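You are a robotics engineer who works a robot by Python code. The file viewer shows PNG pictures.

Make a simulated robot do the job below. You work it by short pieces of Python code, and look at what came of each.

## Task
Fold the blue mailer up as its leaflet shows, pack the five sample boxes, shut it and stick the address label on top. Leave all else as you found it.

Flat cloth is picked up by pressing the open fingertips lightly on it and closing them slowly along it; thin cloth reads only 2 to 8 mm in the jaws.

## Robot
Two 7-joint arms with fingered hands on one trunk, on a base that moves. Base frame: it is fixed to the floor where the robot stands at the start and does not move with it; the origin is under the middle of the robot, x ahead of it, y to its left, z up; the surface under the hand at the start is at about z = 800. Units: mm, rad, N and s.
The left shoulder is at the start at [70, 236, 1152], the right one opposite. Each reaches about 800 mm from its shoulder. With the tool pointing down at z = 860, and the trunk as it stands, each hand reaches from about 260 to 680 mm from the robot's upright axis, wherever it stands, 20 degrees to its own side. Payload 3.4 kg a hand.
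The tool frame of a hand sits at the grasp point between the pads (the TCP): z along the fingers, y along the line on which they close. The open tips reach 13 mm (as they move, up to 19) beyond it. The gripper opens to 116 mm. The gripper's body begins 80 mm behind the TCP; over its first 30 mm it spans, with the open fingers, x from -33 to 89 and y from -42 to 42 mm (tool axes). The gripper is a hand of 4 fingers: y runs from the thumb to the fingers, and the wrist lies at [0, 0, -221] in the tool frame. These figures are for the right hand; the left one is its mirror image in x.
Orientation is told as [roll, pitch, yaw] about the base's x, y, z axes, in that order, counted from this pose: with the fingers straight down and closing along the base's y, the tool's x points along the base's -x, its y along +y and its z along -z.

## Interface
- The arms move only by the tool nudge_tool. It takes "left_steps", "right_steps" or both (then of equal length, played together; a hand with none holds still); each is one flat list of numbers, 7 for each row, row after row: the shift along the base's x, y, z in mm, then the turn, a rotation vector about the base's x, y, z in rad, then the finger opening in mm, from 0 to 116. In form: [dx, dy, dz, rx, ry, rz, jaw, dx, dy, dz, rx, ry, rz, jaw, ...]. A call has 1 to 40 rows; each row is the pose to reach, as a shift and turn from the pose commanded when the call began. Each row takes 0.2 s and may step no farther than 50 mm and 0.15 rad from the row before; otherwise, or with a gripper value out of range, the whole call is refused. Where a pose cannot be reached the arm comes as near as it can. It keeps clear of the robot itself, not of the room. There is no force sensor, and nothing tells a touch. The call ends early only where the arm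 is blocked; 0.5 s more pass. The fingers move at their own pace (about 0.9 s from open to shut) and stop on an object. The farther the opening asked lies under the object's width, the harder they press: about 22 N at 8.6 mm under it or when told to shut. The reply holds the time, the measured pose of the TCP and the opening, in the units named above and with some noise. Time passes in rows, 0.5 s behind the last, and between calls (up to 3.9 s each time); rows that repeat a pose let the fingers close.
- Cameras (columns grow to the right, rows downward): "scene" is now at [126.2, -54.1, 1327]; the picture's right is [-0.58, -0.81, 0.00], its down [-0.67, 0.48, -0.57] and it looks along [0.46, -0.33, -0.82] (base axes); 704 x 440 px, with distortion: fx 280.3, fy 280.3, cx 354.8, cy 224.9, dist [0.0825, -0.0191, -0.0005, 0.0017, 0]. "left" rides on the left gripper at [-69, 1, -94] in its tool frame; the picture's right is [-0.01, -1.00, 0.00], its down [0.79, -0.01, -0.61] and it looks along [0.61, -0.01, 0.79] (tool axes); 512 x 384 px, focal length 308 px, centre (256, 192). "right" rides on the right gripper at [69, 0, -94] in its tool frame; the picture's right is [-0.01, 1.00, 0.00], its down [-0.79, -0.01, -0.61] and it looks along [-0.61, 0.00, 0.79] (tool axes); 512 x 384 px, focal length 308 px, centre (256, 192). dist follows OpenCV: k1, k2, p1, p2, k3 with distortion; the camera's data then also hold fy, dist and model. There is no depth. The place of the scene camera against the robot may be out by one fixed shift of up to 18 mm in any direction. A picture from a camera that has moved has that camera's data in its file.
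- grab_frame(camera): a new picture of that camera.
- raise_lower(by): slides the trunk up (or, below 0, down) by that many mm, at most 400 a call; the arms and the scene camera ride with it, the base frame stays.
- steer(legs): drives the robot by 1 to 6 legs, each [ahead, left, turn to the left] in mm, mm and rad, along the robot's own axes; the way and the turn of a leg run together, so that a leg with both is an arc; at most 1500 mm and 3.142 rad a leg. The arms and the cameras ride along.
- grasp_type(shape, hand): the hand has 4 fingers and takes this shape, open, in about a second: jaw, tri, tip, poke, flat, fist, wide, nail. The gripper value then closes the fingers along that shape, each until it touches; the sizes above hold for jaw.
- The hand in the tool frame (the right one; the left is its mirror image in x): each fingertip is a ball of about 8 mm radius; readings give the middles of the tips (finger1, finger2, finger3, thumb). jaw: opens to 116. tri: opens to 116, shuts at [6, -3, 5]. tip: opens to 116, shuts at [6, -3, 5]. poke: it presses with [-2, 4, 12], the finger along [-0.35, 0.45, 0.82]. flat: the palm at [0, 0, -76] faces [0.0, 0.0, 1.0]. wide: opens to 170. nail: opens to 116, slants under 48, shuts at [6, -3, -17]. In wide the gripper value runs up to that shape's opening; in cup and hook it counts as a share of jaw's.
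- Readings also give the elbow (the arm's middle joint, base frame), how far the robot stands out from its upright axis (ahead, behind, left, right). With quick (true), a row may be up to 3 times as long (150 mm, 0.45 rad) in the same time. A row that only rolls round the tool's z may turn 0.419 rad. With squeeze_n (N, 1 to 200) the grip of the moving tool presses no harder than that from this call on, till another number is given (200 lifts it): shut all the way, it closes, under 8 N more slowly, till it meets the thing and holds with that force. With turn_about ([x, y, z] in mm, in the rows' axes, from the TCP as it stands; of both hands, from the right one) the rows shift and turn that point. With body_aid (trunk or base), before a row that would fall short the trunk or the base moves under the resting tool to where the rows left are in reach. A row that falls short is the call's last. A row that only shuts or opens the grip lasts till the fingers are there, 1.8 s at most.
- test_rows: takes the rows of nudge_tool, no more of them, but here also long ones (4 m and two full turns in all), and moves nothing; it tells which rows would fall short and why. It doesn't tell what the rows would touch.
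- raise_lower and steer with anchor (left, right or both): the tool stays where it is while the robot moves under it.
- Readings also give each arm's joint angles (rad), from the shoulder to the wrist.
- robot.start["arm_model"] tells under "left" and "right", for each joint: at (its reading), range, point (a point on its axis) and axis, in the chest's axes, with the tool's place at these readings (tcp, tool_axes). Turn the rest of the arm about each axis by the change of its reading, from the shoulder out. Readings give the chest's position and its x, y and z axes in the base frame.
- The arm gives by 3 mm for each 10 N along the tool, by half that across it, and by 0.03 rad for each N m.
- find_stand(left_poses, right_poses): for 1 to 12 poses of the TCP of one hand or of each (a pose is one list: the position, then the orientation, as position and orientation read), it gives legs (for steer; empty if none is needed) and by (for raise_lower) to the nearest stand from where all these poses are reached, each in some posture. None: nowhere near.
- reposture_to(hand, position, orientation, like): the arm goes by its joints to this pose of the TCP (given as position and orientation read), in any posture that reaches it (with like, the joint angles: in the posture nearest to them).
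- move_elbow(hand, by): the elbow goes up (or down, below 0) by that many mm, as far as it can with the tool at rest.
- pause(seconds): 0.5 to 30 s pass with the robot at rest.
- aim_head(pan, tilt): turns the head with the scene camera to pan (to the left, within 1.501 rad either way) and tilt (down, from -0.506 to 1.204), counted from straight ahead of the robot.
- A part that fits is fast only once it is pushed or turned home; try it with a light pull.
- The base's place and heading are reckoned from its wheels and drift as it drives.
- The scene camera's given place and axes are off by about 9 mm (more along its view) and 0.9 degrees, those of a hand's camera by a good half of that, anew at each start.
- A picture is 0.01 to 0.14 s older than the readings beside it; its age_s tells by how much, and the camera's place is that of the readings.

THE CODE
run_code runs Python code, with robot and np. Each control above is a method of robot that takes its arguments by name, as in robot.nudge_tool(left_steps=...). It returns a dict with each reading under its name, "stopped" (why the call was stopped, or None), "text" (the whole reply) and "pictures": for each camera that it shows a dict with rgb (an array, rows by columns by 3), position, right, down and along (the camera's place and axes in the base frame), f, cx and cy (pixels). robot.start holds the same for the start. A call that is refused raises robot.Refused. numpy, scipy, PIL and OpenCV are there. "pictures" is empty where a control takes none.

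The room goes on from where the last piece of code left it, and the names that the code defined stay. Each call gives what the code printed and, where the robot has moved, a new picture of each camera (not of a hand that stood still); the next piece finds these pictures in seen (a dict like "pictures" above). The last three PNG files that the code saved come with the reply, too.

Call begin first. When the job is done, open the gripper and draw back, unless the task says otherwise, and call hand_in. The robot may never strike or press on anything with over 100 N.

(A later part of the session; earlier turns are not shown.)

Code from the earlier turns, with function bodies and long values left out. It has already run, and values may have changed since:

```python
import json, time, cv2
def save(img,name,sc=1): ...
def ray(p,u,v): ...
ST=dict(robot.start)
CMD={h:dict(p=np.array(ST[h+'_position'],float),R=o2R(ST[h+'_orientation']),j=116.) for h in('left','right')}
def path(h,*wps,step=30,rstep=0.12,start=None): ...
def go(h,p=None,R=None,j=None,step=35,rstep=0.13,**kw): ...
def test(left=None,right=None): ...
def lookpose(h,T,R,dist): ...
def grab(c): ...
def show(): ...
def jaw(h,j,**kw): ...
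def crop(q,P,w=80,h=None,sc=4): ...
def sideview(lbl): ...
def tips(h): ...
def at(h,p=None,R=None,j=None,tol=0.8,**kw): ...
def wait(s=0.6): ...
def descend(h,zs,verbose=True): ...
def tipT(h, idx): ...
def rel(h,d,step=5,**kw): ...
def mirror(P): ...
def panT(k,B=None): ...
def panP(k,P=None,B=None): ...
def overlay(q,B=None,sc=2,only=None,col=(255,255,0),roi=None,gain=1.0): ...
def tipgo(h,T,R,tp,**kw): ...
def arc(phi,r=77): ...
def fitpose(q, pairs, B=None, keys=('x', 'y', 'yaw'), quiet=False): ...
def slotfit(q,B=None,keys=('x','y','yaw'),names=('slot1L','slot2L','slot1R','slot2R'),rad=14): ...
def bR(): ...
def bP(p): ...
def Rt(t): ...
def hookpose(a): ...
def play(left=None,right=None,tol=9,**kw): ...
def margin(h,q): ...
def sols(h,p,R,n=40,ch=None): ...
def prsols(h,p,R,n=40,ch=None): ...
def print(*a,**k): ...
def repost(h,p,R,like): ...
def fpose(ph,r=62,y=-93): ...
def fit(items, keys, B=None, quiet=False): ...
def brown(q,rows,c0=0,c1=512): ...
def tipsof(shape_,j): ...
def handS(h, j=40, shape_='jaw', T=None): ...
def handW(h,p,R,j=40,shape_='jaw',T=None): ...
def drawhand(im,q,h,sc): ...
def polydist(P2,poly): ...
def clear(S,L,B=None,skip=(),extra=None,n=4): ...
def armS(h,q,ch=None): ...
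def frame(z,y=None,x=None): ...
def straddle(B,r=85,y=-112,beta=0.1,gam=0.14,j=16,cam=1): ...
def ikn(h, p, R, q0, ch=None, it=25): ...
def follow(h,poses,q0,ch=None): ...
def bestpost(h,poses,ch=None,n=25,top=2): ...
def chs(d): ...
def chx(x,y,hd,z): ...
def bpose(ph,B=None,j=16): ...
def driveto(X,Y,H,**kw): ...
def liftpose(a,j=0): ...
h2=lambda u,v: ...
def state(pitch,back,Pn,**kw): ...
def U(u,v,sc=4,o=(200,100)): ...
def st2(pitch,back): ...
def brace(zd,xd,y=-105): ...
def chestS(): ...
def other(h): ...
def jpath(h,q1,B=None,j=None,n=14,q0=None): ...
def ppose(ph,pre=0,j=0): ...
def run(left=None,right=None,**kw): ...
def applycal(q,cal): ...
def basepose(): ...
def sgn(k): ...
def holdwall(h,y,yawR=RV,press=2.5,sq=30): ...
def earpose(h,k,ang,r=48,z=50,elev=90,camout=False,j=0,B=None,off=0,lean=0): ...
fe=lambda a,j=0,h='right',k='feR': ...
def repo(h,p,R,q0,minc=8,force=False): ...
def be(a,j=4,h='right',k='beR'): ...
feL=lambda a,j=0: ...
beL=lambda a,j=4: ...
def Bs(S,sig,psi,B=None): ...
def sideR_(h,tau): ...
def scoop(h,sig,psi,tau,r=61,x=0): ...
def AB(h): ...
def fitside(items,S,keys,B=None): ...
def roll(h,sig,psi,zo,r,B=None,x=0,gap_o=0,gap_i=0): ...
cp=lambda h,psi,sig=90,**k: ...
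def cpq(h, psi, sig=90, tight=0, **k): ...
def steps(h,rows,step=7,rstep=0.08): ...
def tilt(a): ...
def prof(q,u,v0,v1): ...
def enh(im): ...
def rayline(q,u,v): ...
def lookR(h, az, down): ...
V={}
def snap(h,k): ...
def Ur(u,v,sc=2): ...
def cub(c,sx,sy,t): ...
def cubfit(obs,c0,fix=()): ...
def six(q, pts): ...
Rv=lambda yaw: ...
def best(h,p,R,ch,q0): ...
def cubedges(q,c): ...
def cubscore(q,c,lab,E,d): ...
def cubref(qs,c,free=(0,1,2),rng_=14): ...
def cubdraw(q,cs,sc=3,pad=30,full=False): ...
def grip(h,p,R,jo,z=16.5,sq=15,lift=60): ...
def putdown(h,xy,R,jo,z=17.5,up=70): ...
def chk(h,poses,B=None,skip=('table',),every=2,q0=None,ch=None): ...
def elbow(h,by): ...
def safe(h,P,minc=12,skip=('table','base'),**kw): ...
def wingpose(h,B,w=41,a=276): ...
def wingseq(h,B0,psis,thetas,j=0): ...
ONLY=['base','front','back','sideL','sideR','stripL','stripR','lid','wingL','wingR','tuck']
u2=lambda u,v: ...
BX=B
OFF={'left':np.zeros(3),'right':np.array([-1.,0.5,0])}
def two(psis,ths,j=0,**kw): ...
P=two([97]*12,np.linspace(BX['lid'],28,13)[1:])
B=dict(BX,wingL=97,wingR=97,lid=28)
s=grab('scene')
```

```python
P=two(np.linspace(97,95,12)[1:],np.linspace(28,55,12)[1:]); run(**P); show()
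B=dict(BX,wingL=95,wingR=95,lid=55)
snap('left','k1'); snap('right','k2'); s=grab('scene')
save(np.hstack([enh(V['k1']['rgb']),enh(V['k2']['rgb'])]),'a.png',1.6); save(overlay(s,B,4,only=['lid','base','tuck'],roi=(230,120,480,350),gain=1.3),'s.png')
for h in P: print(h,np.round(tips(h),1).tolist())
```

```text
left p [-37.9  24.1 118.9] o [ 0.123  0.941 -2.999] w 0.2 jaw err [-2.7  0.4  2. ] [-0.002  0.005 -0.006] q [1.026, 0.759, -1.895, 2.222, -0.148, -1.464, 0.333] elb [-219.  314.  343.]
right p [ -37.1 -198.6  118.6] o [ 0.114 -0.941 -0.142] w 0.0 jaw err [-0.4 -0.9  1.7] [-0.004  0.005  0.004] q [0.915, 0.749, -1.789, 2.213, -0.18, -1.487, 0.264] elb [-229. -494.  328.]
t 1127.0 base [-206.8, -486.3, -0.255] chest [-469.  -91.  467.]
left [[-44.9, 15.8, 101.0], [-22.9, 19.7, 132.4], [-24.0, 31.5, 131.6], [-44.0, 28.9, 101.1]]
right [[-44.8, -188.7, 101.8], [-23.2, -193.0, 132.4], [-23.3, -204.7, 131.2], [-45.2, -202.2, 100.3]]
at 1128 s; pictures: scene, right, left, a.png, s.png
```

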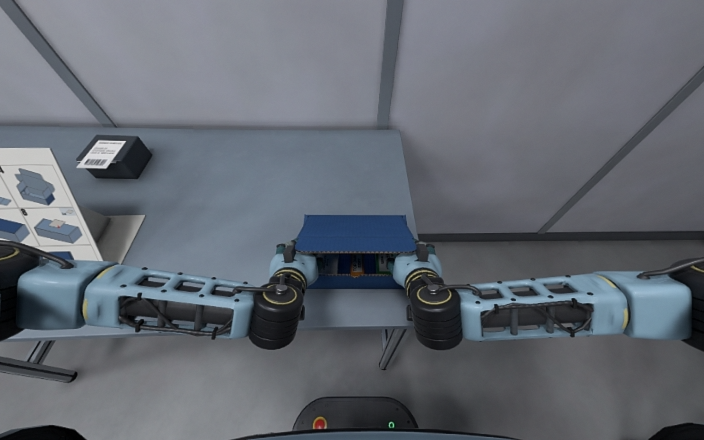

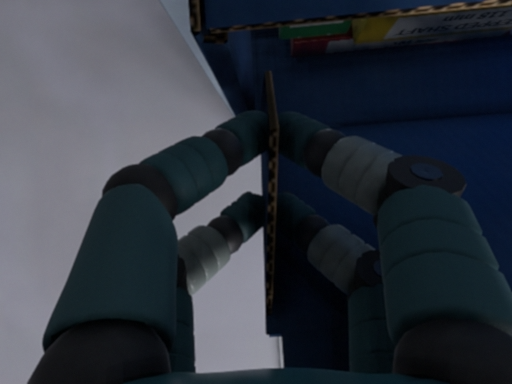

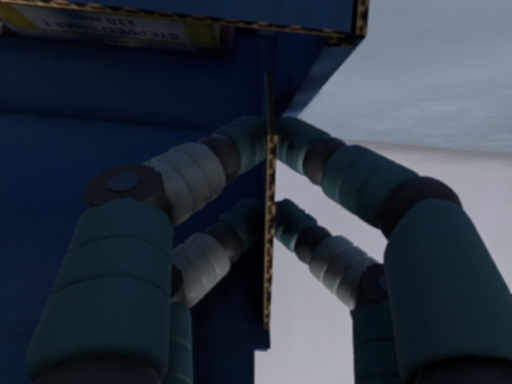

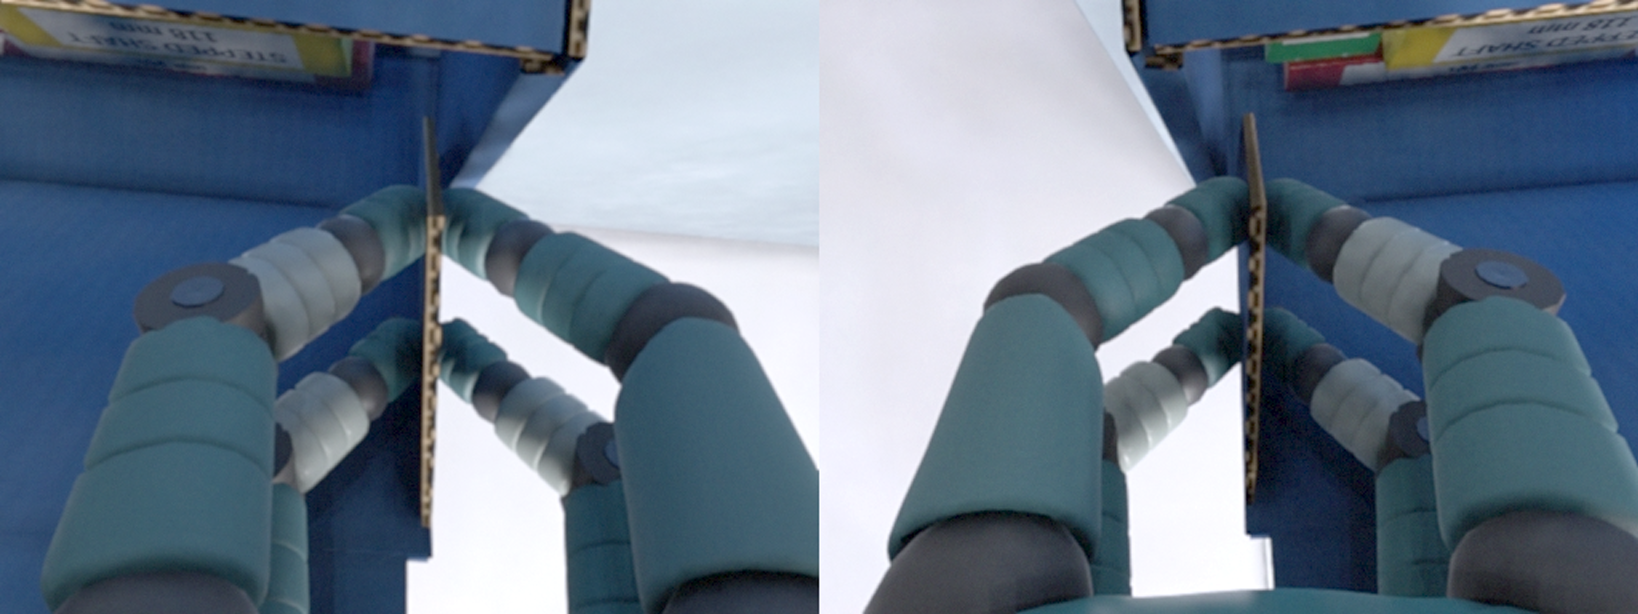

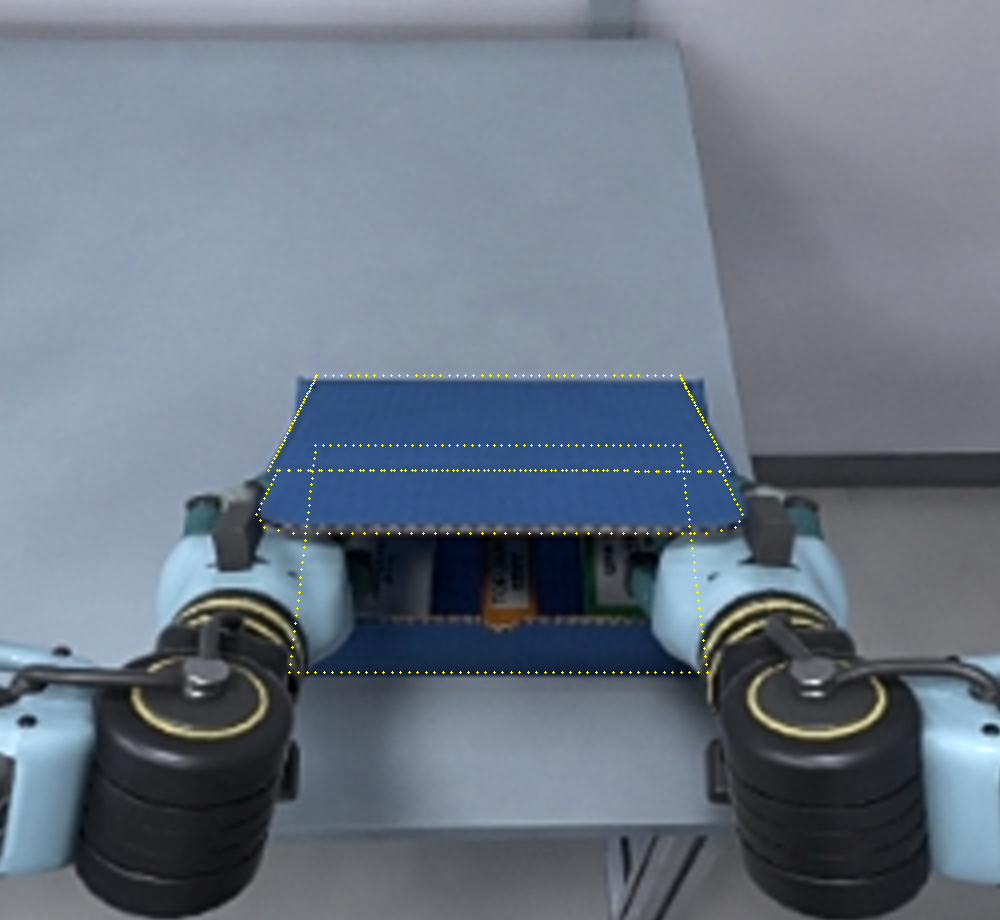

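```python
BX.update(lid=55,wingL=95,wingR=90,tuck=0)
def tuckpose(h,B,s_=43,yy=97,skew=0):
    s=1 if h=='left' else -1; R,t=panT('tuck',B); sk=np.radians(skew)
    zt=-s*R[:,1]*np.cos(sk)-R[:,0]*np.sin(sk); Rt=frame(zt,x=R[:,0] if h=='right' else -R[:,0])
    return R@np.array([320+s_,s*yy,0])+t-5*zt,Rt
h='right'
p,R=wingpose(h,BX); zt=R[:,2]
P1=path(h,(p+OFF[h],R,0),step=4,rstep=0.03); P2=path(h,(None,None,24),start=P1[-1])*2
P3=path(h,(p-46*zt,None,None),(p-46*zt+[0,-90,0],None,None),step=12,start=P2[-1])
for sk in(0,15):
    pt,Rt=tuckpose(h,BX,skew=sk)
    P4=path(h,(pt-75*Rt[:,2],Rt,36),(pt,None,None),start=P3[-1],step=20)
    P5=[(*tuckpose(h,dict(BX,tuck=a,lid=55-a/10),skew=sk),0) for a in np.linspace(0,72,13)]
    m,Q=follow(h,P3+P4+P5,ST['right_joint angles']); print(sk,m,Q[[len(P3)-1,len(P3)+len(P4)-1,-1]].round(2))
    print(chk(h,P3,every=1),chk(h,P4,every=1))
    for a in(40,55,65,72,80):
        B=dict(BX,tuck=a,lid=55-a/10,wingL=90); S,L=handW(h,*tuckpose(h,B,skew=sk),0); print(a,clear(S,L,B,skip=('tuck',),n=3))
    print(test(right=(P3+P4+P5)[1::2])[:200])
```

```text
0 -0.013741924728544162 [[ 0.95  1.19 -1.88  2.47 -0.3  -1.3   0.2 ]
 [ 0.12  0.85 -0.55  1.68  2.47 -1.13 -1.18]
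 [ 0.06  0.6  -0.34  1.54  2.21 -1.31 -2.24]]
(0.05, [((6.4, 'tuck', 'palm'), 1), ((6.5, 'tuck', 'palm'), 0)]) (-0.01, [((16.6, 'tuck', 'tip0'), 21), ((16.6, 'tuck', 'tip0'), 21)])
40 [(11.0, 'wingR', 'dist2'), (15.9, 'lid', 'tip2'), (52.1, 'sideR', 'prox2')]
55 [(2.7, 'wingR', 'dist2'), (15.9, 'lid', 'tip1'), (42.2, 'sideR', 'prox3')]
65 [(-2.2, 'wingR', 'dist2'), (15.9, 'lid', 'tip1'), (36.9, 'sideR', 'prox3')]
72 [(-5.7, 'wingR', 'dist2'), (15.9, 'lid', 'tip2'), (34.2, 'sideR', 'prox3')]
80 [(-10.0, 'wingR', 'dist2'), (15.6, 'lid', 'tip2'), (32.1, 'sideR', 'prox3')]
every row is in reach
right fingertips at the last pose, as now bent (base frame): [[136.0, -677.0, 969.0], [170.0, -687.0, 983.0], [175.0, -688.0, 972.0], [141.0, -679.0, 957.0]]
15 -0.2009862881639897 [[ 0.95  1.19 -1.88  2.47 -0.3  -1.3   0.2 ]
 [-0.05  1.01 -0.47  1.96  2.39 -0.75 -1.09]
 [-0.14  0.54 -0.24  1.63  2.3  -1.14 -2.36]]
(0.05, [((6.4, 'tuck', 'palm'), 1), ((6.5, 'tuck', 'palm'), 0)]) (-0.2, [((16.6, 'tuck', 'tip1'), 20), ((16.6, 'tuck', 'tip1'), 20)])
40 [(16.5, 'lid', 'tip2'), (16.9, 'wingR', 'dist2'), (52.8, 'sideR', 'prox2')]
55 [(8.6, 'wingR', 'dist2'), (16.5, 'lid', 'tip1'), (40.7, 'sideR', 'prox3')]
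65 [(2.6, 'wingR', 'dist2'), (16.5, 'lid', 'tip1'), (31.9, 'sideR', 'prox3')]
72 [(-1.3, 'wingR', 'dist2'), (16.5, 'lid', 'tip1'), (28.0, 'sideR', 'prox3')]
80 [(-5.0, 'wingR', 'dist2'), (16.3, 'lid', 'tip2'), (24.8, 'sideR', 'prox3')]
right hand would fall short: row 7, 8, 9 (row 7: joint 4 at its end (1 is at the shoulder); short by 4.0 mm and 0.052 rad; another posture of the arm reaches the last pose; with body_aid the robot loo
at 1128 s; pictures: scene
```

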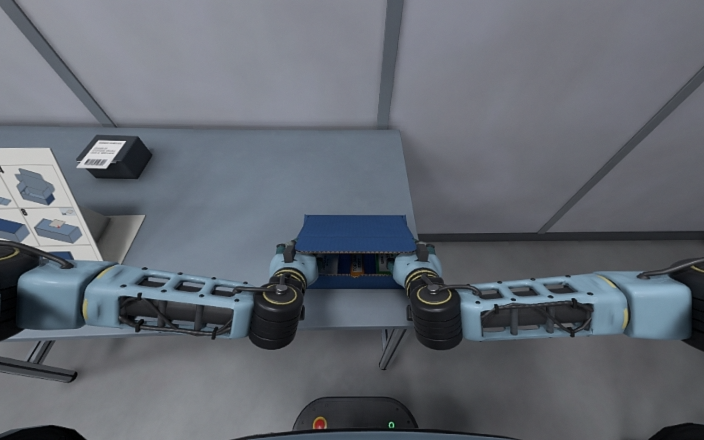

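```python
play(right=P1+P2); print(np.round(tips('right'),1).tolist())
run(right=path(h,(p-46*zt,None,None),(p-46*zt+[0,-50,0],None,None),([-30,-340,150],None,None),step=12)); show()
snap('left','k1'); snap('right','k2'); s=grab('scene')
save(overlay(s,BX,4,only=['lid','base','tuck'],roi=(230,120,480,350),gain=1.3),'s.png')
pt,Rt=tuckpose(h,BX,skew=15)
P4=path(h,([-20,-350,175],None,None),(pt-75*Rt[:,2],Rt,36),(pt,None,None),step=20)
P5=[(*tuckpose(h,dict(BX,tuck=a,lid=55-a/10),skew=15),0) for a in np.linspace(0,70,13)]
m,Q=follow(h,P4+P5,ST['right_joint angles']); print(m,Q[[len(P4)-1,-1]].round(2)); print(chk(h,P4,every=1)); print(test(right=(P4+P5)[1::2])[:200])
for m,Q in bestpost(h,[P4[-4]]+P5,n=25,top=4): print(round(m,2),Q[[0,-1]].round(2).tolist())
```

```text
[[-45.8, -183.2, 99.6], [-22.3, -182.7, 129.4], [-22.9, -222.2, 130.1], [-45.0, -222.5, 99.2]]
left p [-37.7  23.9 118.4] o [ 0.118  0.942 -3.   ] w 0.2 jaw err [-2.6  0.2  1.5] [ 0.002  0.004 -0.003] q [1.025, 0.757, -1.897, 2.218, -0.152, -1.463, 0.335] elb [-225.  315.  348.]
right p [ -29.5 -343.   148.8] o [ 0.007 -0.946 -0.009] w 25.0 jaw err [ 0.5 -3.  -1.2] [ 0.004  0.005 -0.001] q [1.054, 1.346, -1.843, 2.389, -0.182, -1.056, 0.157] elb [-329. -587.  416.]
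t 1135.2 base [-206.8, -486.3, -0.255] chest [-470.  -92.  467.]
-0.1898825993284117 [[-0.04  1.   -0.48  1.96  2.39 -0.75 -1.09]
 [-0.14  0.55 -0.25  1.63  2.31 -1.12 -2.33]]
(-0.19, [((16.6, 'tuck', 'tip1'), 22), ((16.6, 'tuck', 'tip1'), 22)])
every row is in reach
right fingertips at the last pose, as now bent (base frame): [[134.0, -672.0, 977.0], [164.0, -689.0, 994.0], [181.0, -695.0, 958.0], [153.0, -676.0, 941.0]]
0.56 [[-0.31, 0.59, 0.1, 1.95, 1.98, -1.24, -0.84], [-0.18, 0.25, 0.02, 1.63, 1.97, -1.36, -2.18]]
0.56 [[-0.3, 0.95, -0.11, 1.95, -0.81, 0.96, 2.09], [-0.16, 0.46, -0.16, 1.63, -0.95, 1.19, 0.87]]
0.56 [[0.52, 1.39, -1.2, 1.95, -0.06, 0.76, 1.53], [0.22, 0.95, -0.92, 1.64, -0.13, 0.92, 0.36]]
0.54 [[-0.28, 0.4, 0.2, 1.95, -1.31, 1.4, 2.36], [-0.17, 0.14, 0.11, 1.63, -1.28, 1.45, 1.0]]
at 1136 s; pictures: scene, right, s.png
```

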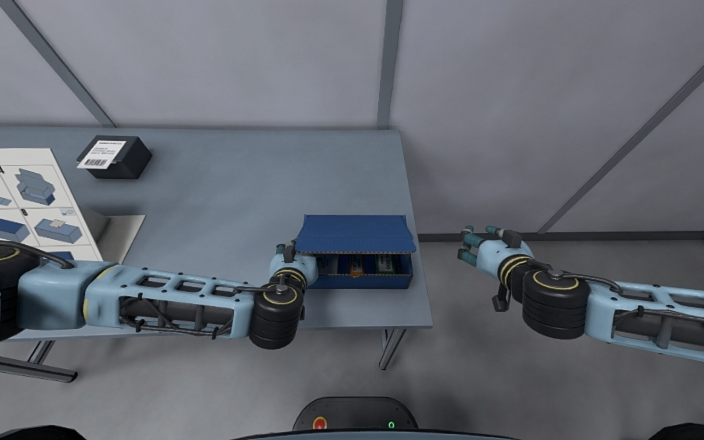

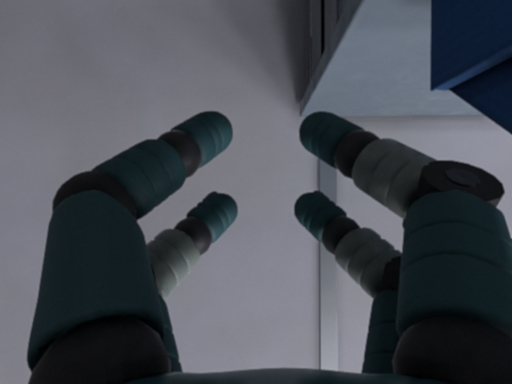

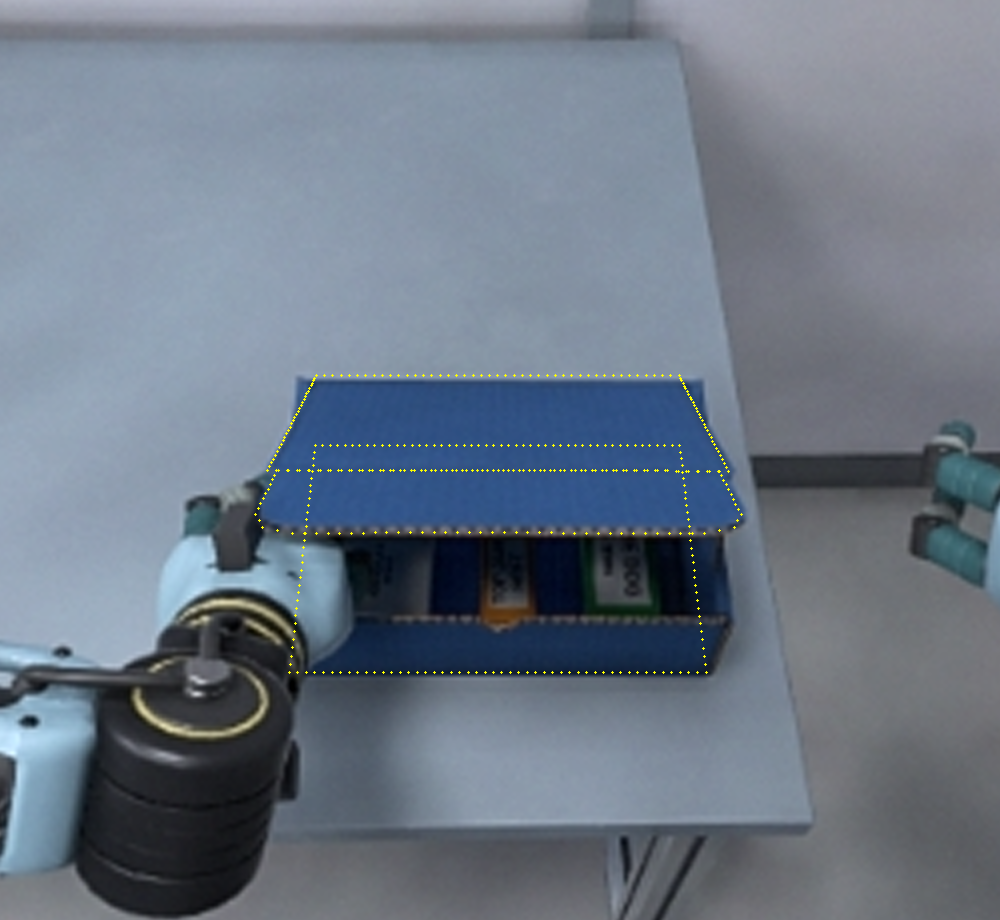

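```python
P4=path(h,([-20,-350,175],None,None),(pt-75*Rt[:,2],Rt,36),(pt-45*Rt[:,2],None,None),step=20)
run(right=P4); at('right',pt-45*Rt[:,2],Rt); show()
snap('right','k2'); save(overlay(V['k2'],BX,2,only=ONLY,gain=1.4),'a.png')
P5=[(*tuckpose(h,dict(BX,tuck=a,lid=55-a/10),skew=15),0) for a in np.linspace(0,70,13)]
print(test(right=P5)[:200]); print(follow(h,P5,ST['right_joint angles'])[0])
```

```text
left p [-37.6  23.8 118.4] o [ 0.115  0.945 -2.999] w 0.2 jaw err [-2.5  0.1  1.5] [0.004 0.001 0.001] q [1.026, 0.754, -1.901, 2.215, -0.152, -1.466, 0.339] elb [-219.  316.  345.]
right p [ -89.3 -232.2  205.8] o [ 1.39   0.595 -0.316] w 35.1 jaw err [0.  0.2 0.5] [ 0.001 -0.001  0.003] q [-0.279, 0.939, -0.15, 1.969, 2.307, -0.937, -1.03] elb [-420. -545.  300.]
t 1143.8 base [-206.8, -486.3, -0.255] chest [-470.  -92.  467.]
every row is in reach
right fingertips at the last pose, as now bent (base frame): [[132.0, -668.0, 983.0], [162.0, -686.0, 999.0], [185.0, -692.0, 954.0], [156.0, -674.0, 937.0]]
0.5548917868345242
at 1144 s; pictures: scene, right, a.png
```

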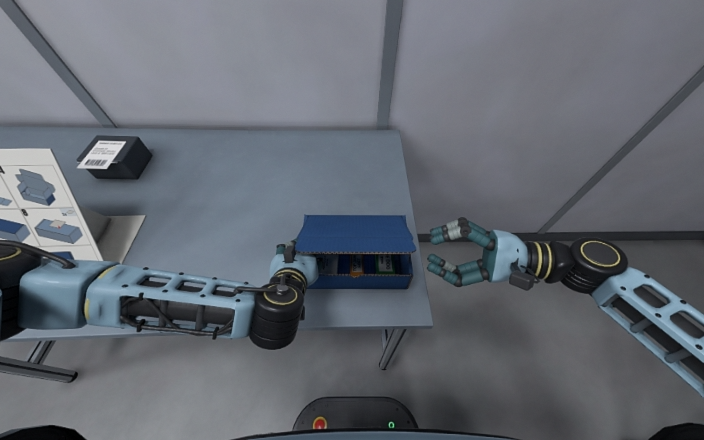

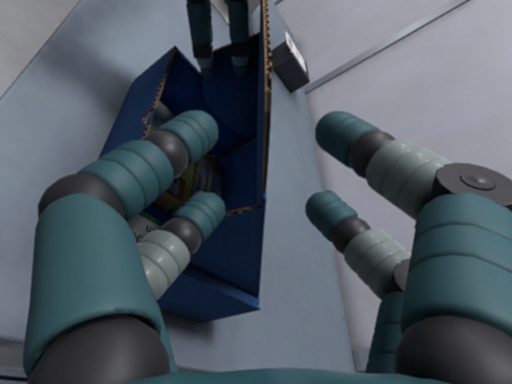

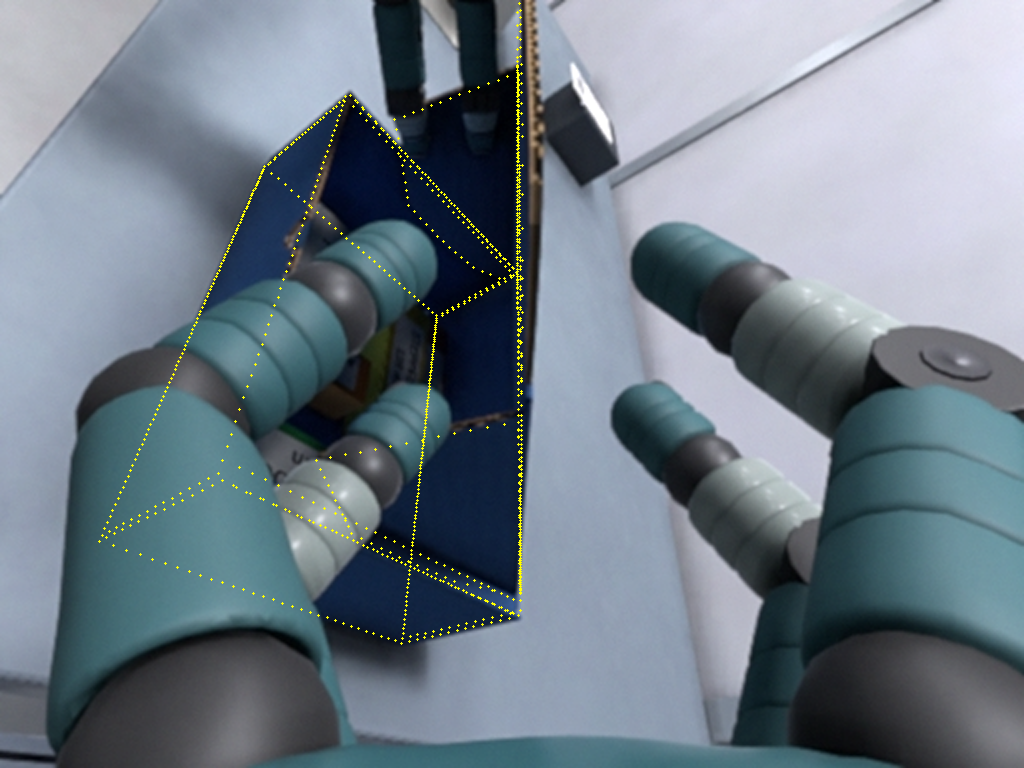

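```python
go('right',CMD['right']['p']+45*Rt[:,2],j=24,step=10); jaw('right',0,squeeze_n=25); print(np.round(tips('right'),1).tolist())
OFFT=CMD['right']['p']-pt
h='left'; BX.update(wingL=90)
p,R=wingpose(h,BX); zt=R[:,2]
P1=path(h,(p+OFF[h],R,0),step=4,rstep=0.03); P2=path(h,(None,None,24),start=P1[-1])*2
P3=path(h,(p-46*zt,None,None),(p-46*zt+[0,50,0],None,None),([-30,165,150],None,None),step=12,start=P2[-1]); print(chk(h,P3,every=1)); print(test(left=P3)[:100])
play(left=P1+P2); run(left=P3); show()
snap('right','k2'); save(overlay(V['k2'],BX,2,only=ONLY,gain=1.4),'a.png')
```

```text
[[-89.7, -179.1, 216.0], [-61.1, -188.7, 193.0], [-67.7, -188.5, 183.7], [-97.3, -178.8, 204.6]]
(0.08, [((6.1, 'tuck', 'palm'), 0), ((6.1, 'tuck', 'palm'), 1)])
every row is in reach
left fingertips at the last pose, as now bent (base frame): [[279.0, -357.0, 9
left p [-31.7 167.  148.9] o [0.    0.951 3.141] w 23.9 jaw err [-1.7  2.  -1.1] [0.    0.    0.002] q [1.169, 1.36, -1.969, 2.384, -0.202, -1.028, 0.185] elb [-330.  404.  425.]
right p [ -79.5 -187.4  199.7] o [ 1.387  0.599 -0.316] w 1.7 jaw err [0.2 1.5 1.1] [0.    0.004 0.005] q [-0.147, 0.862, -0.307, 1.974, 2.183, -0.85, -0.948] elb [-399. -530.  280.]
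t 1154.3 base [-206.8, -486.3, -0.255] chest [-469.  -90.  467.]
at 1155 s; pictures: scene, right, left, a.png
```

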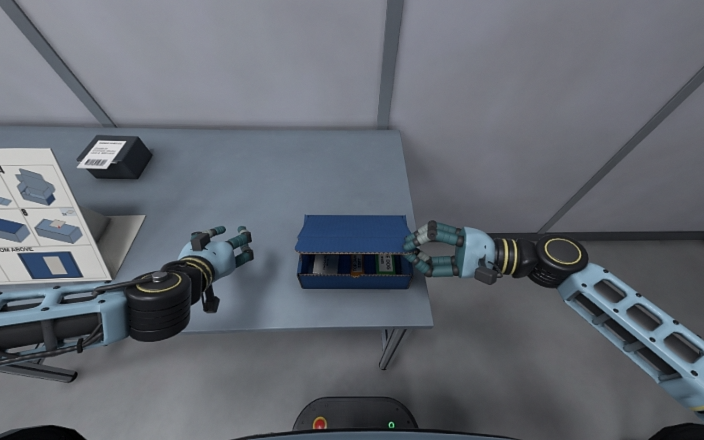

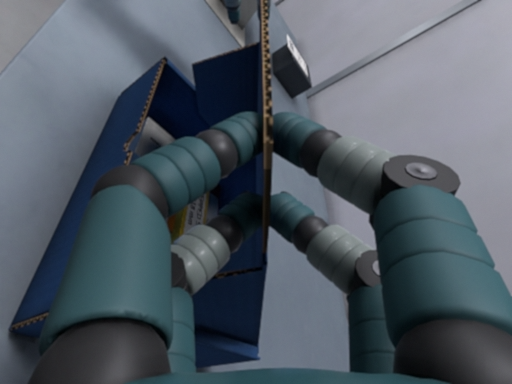

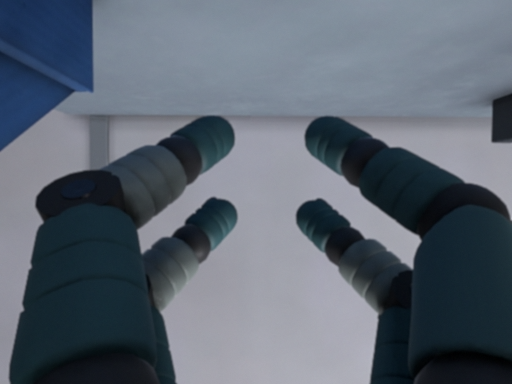

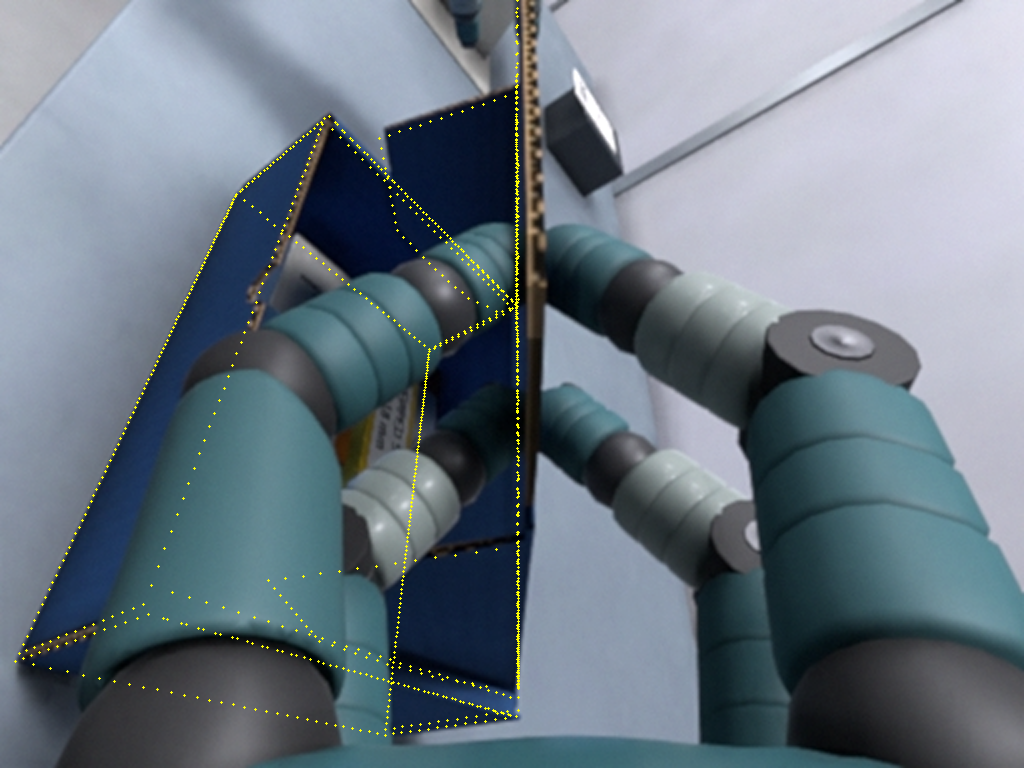

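```python
Rl=lookR('left',-np.pi/2,0.55); pl=lookpose('left',[-40,-30,110],Rl,300); print(pl.round())
P=path('left',([-20,200,200],Rv(np.pi),60),(pl,Rl,116),step=25,rstep=0.1); print(chk('left',P)); run(left=P)
h='right'; P5=[]
for a in np.linspace(0,68,16)[1:]:
    p,R=tuckpose(h,dict(BX,tuck=a,lid=55-4*a/68),skew=15); P5.append((p+OFFT,R,0))
run(right=P5); show()
B=dict(BX,tuck=68,lid=51)
snap('left','k1'); snap('right','k2'); save(np.rot90(overlay(V['k1'],B,2,only=ONLY,gain=1.4),2).copy(),'a.png'); save(enh(V['k2']['rgb']),'b.png',2)
```

```text
[-42. 127. 203.]
(0.12, [((72.6, 'tuck', 'tip1'), 22), ((73.8, 'tuck', 'tip1'), 24)])
left p [-43.8 127.7 202.9] o [-0.    0.36  1.57] w 116.2 jaw err [-1.8  0.3 -0.3] [ 0.003 -0.    -0.001] q [1.47, 1.22, -1.648, 1.969, 1.754, -1.187, -2.461] elb [-282.  390.  454.]
right p [ -76.2 -187.1  160.2] o [ 1.707 -0.474 -0.292] w 1.2 jaw err [-0.3  1.8 -0.3] [-0.001  0.006  0.005] q [-0.183, 0.431, -0.148, 1.623, 2.175, -1.216, -2.306] elb [-419. -438.  223.]
t 1164.2 base [-206.8, -486.3, -0.255] chest [-470.  -92.  471.]
at 1165 s; pictures: scene, right, left, a.png, b.png
```

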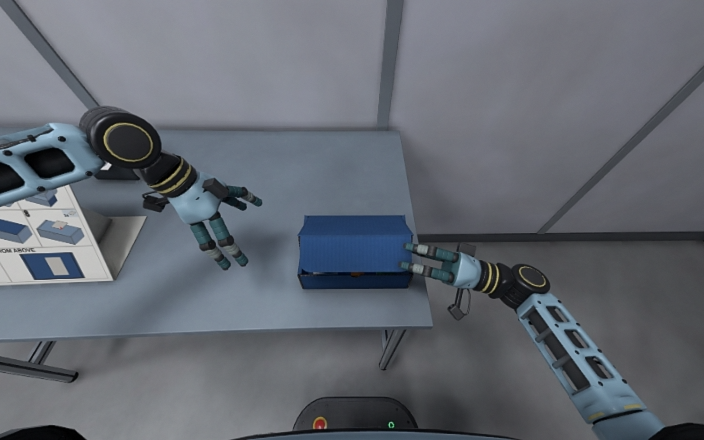

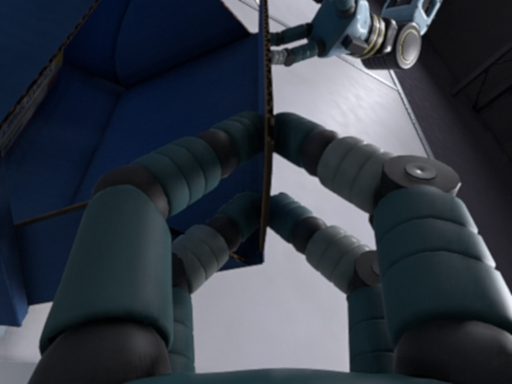

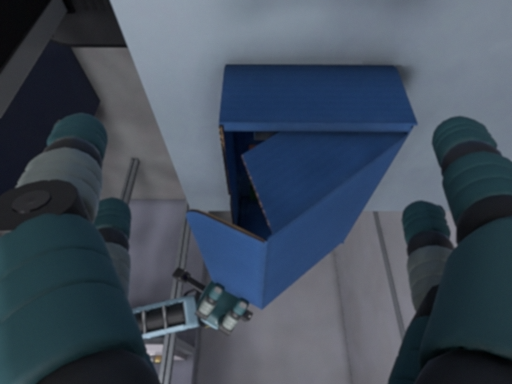

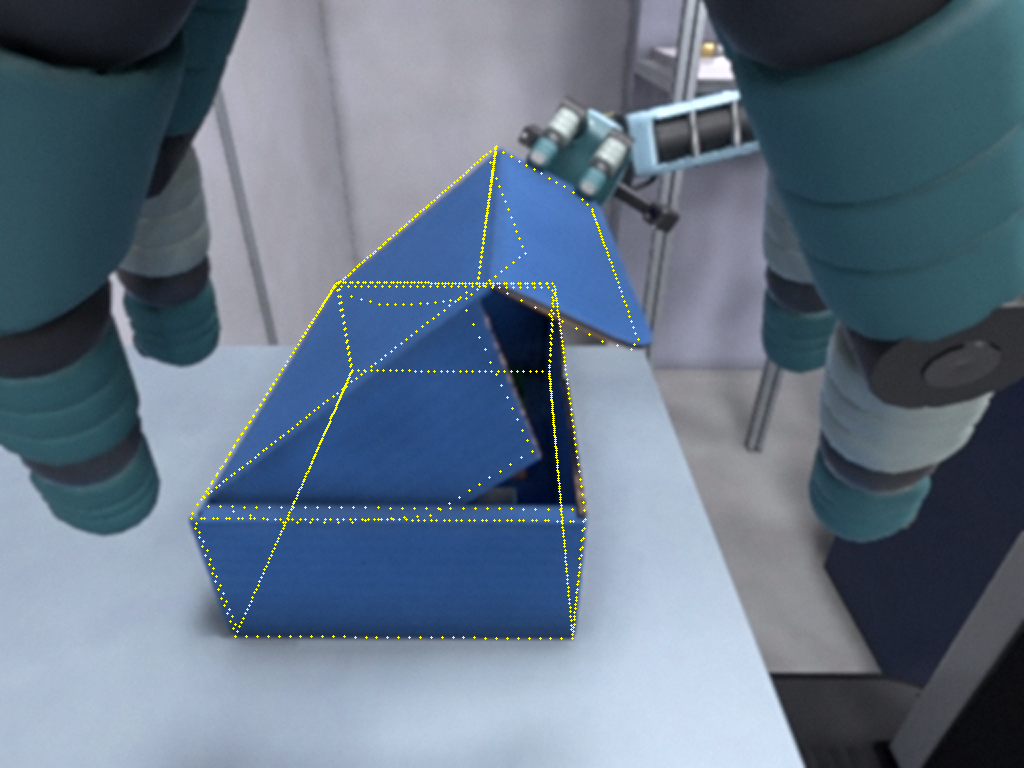

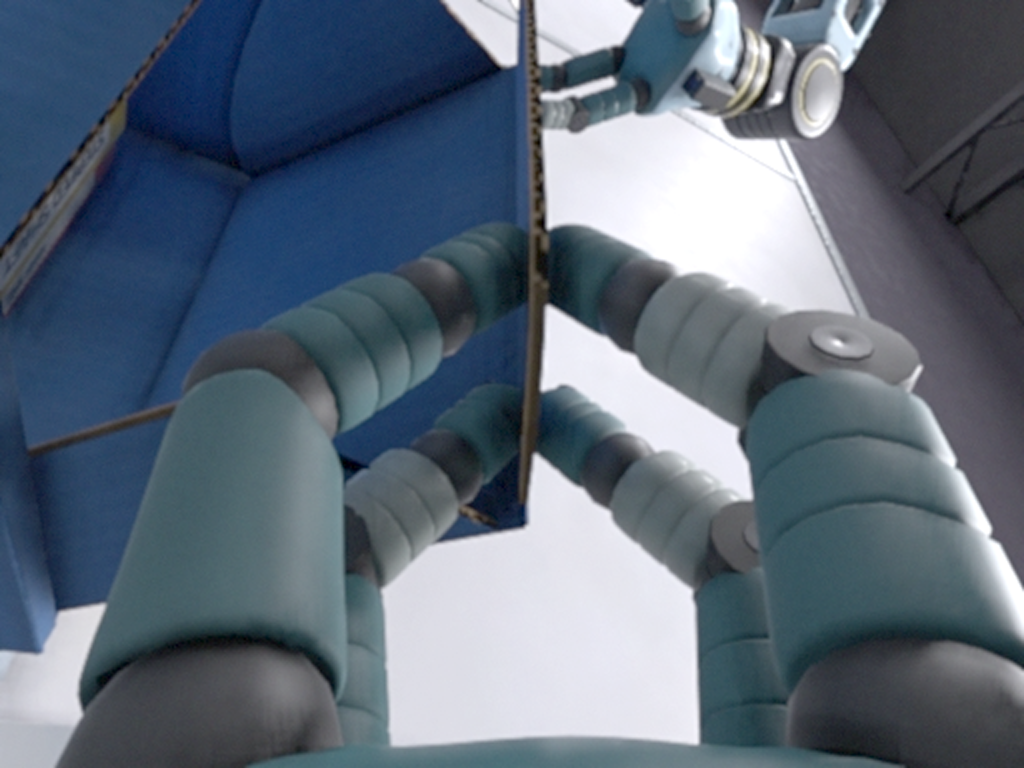

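```python
P6=[]
for a,l_ in zip(np.linspace(68,36,9)[1:],np.linspace(51,62,9)[1:]):
    B=dict(BX,tuck=a,lid=l_); p,R=tuckpose(h,B,skew=15); P6.append((p+OFFT,R,0))
S,L=handW(h,*P6[-1][:2],24); print(clear(S,L,B,skip=('tuck',),n=3))
run(right=P6)
p,R=CMD[h]['p'],CMD[h]['R']
go(h,j=22); wait(0.5)
snap('left','k1'); save(np.rot90(overlay(V['k1'],B,2,only=ONLY,gain=1.4),2).copy(),'b.png')
run(right=path(h,(p-R[:,2]*70,None,None),step=10)); wait(1)
snap('left','k1'); save(np.rot90(overlay(V['k1'],B,2,only=ONLY,gain=1.4),2).copy(),'a.png'); show()
```

```text
[(15.5, 'wingR', 'dist2'), (20.2, 'sideR', 'prox2'), (21.1, 'stripR', 'prox2')]
left p [-43.6 127.9 202.6] o [0.001 0.363 1.571] w 116.2 jaw err [-1.6  0.5 -0.6] [ 0.     0.001 -0.   ] q [1.47, 1.22, -1.648, 1.97, 1.752, -1.187, -2.461] elb [-282.  392.  455.]
right p [-115.4 -253.7  149.6] o [ 1.605 -0.128 -0.262] w 23.2 jaw err [0.6 2.7 1.4] [-0.    -0.002  0.004] q [-0.387, 0.614, -0.033, 1.705, 2.293, -1.225, -2.025] elb [-459. -485.  250.]
t 1173.1 base [-206.8, -486.3, -0.255] chest [-469.  -91.  472.]
at 1173 s; pictures: scene, right, b.png, a.png
```

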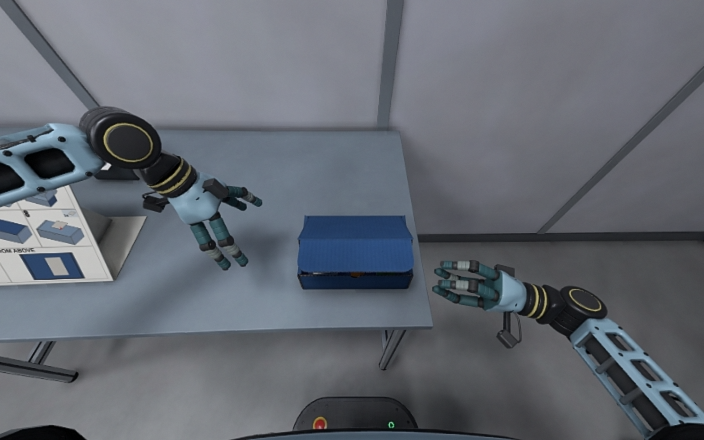

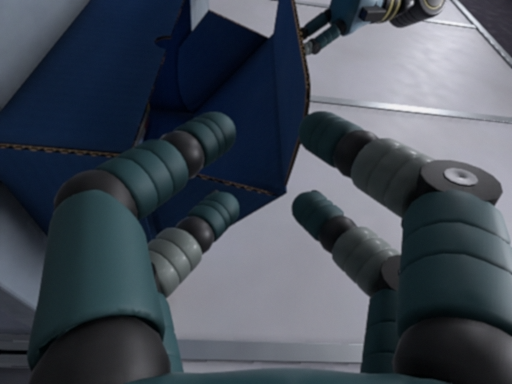

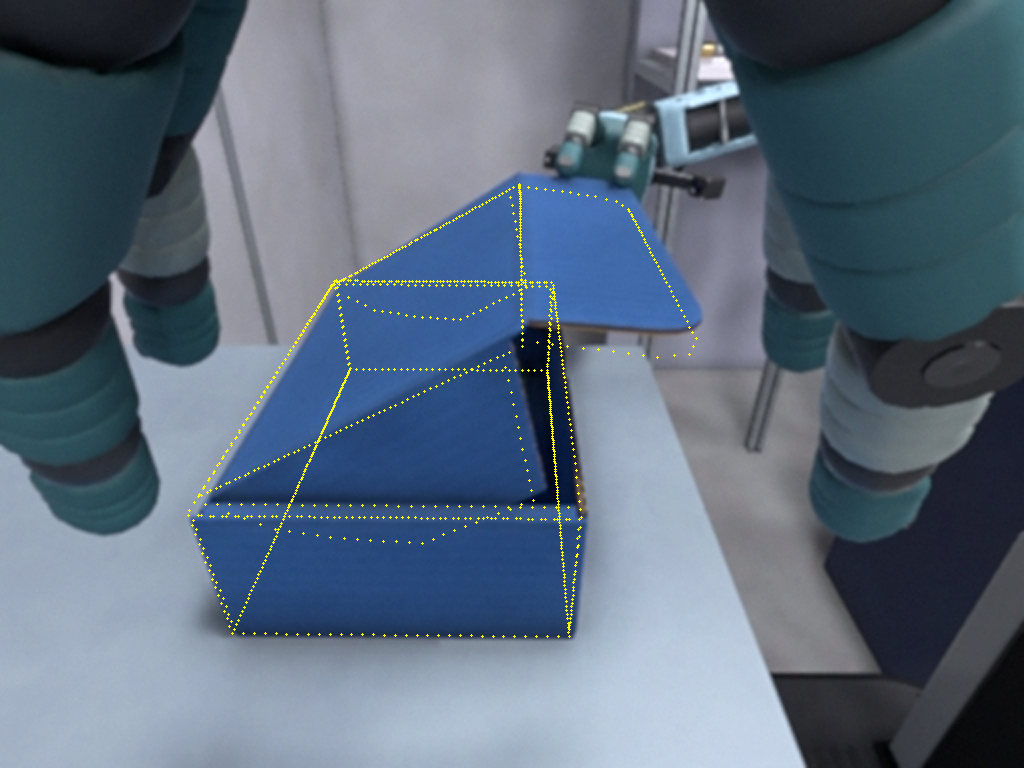

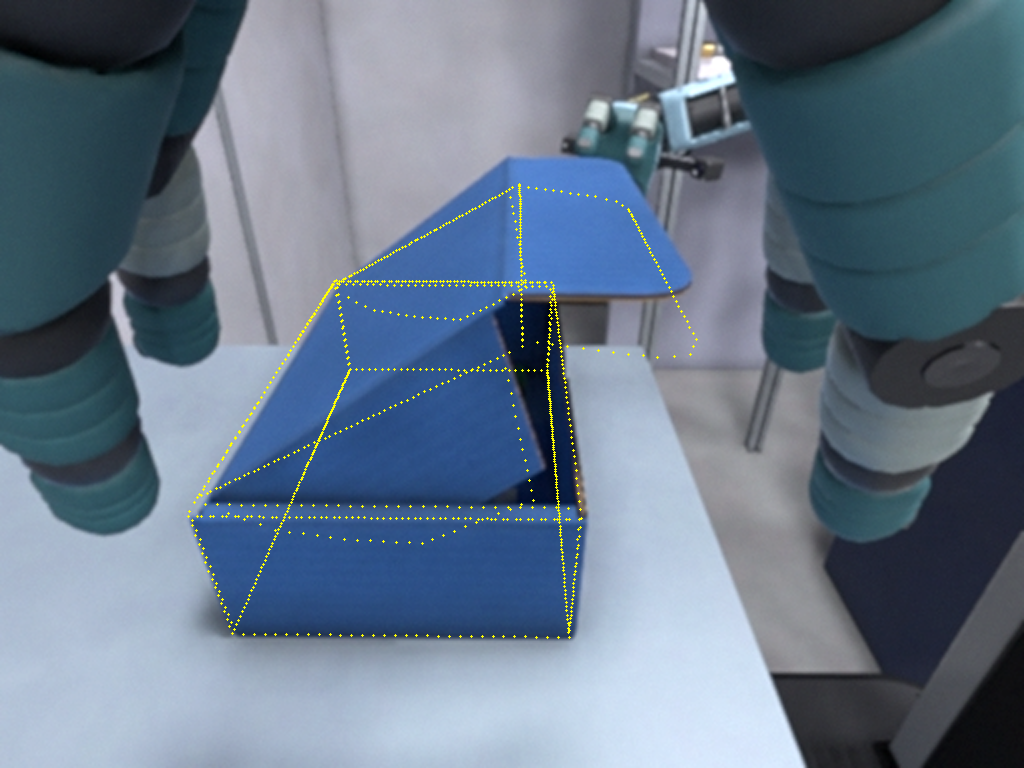

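```python
a=V['k1']; ur=lambda u,v: Ur(u,v)
items=[(a,'base',(83.5,127,-1.5),None,ur(233,636)),(a,'base',(-83.5,127,-1.5),None,ur(575,637)),(a,'lid',(320,-114.5,-1.5),None,ur(507,157)),(a,'lid',(320,114.5,-1.5),None,ur(507,292)),
(a,'tuck',(392,-90,-1.5),(392,90,-1.5),ur(626,170)),(a,'tuck',(392,-90,-1.5),(392,90,-1.5),ur(686,272)),(a,'tuck',(320,110,0),(372,110,0),ur(650,297)),(a,'back',(161,-123,-1.5),None,ur(337,283)),(a,'front',(-159,123,0),None,ur(582,513))]
B=fit(items,['x','y','yaw','lid','tuck','front'],dict(BX,lid=54,tuck=36))
print(panP('front',[(-159,0,0)],B),panP('tuck',[(320,0,0),(392,0,0)],B),panP('lid',[(161,0,0)],B))
save(np.rot90(overlay(a,B,2,only=ONLY,gain=1.4),2).copy(),'a.png')
```

```text
{'x': 0.1466, 'y': -89.697, 'yaw': 0.0026, 'lid': 54.8244, 'tuck': 36.0873, 'front': 91.4343} res [-2.4  0.7 -2.   0.2  0.3  0.9  3.1 -2.9 -0.8  0.8 -0.3  0.4  1.4 -0.  -0.1]
[[-79.926 -89.905  78.476]] [[ -46.325  -89.818  173.225]
 [-118.323  -90.005  172.708]] [[ 82.836 -89.482  80.497]]
at 1173 s; pictures: a.png
```

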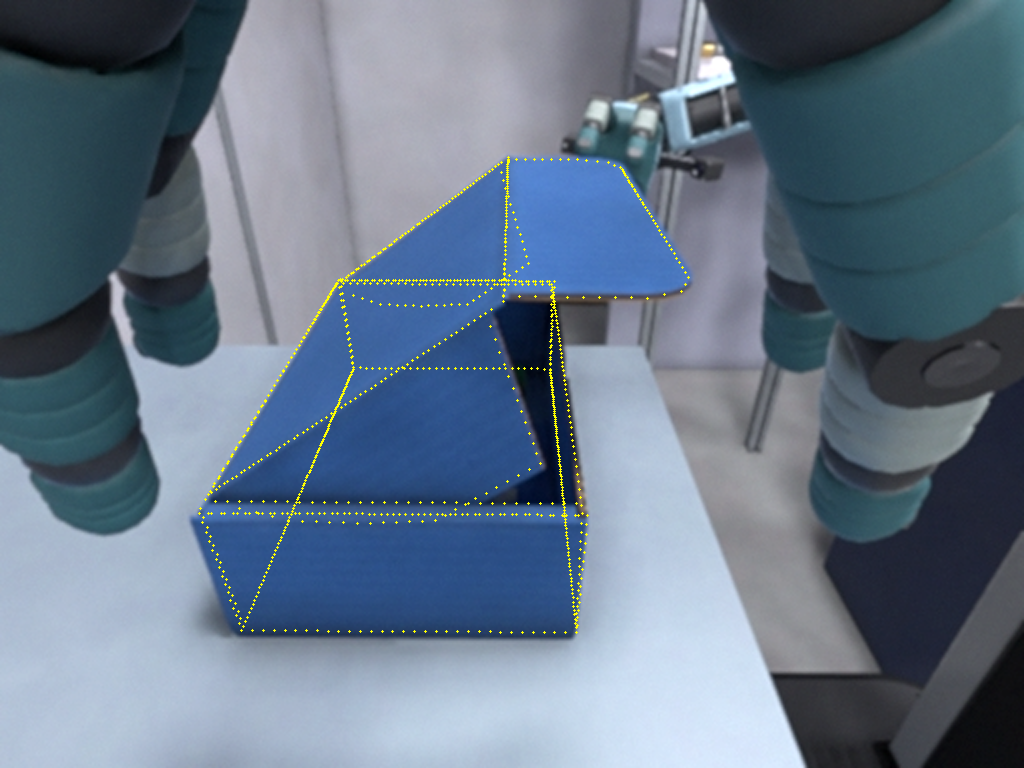

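```python
def pY(q,uv,Y):
    d=ray(q,*uv); return q['position']+d*(Y-q['position'][1])/d[1]
Yc=-87.3
for nm,uv,y in[('base back',(233,636),127),('base front',(575,637),127),('wall top back',(193,519),126),('front top',(583,513),123),('C near',(507,294),113),('C far',(507,157),-113),('tip near',(691,281),90),('tip far',(626,170),-90),('H far',(337,283),-123),('front top far',(556,300),-123)]:
    print(nm,pY(a,ur(*uv),Yc+y).round(1))
save(enh(crop(a['rgb'],170,150,330,270,6)) if False else cv2.resize(np.rot90(enh(a['rgb']),2)[60:300,200:370],None,fx=5,fy=5,interpolation=cv2.INTER_CUBIC),'a.png')
```

```text
base back [84.4 39.7  2. ]
base front [-81.3  39.7   3.3]
wall top back [83.4 38.7 78.9]
front top [-80.2  35.7  81.1]
C near [-48.   25.7 176.4]
C far [ -45.6 -200.3  174.1]
tip near [-119.     2.7  172.1]
tip far [-121.4 -177.3  171.6]
H far [  83.7 -210.3   79.1]
front top far [ -83.5 -210.3   66.2]
at 1173 s; pictures: a.png
```

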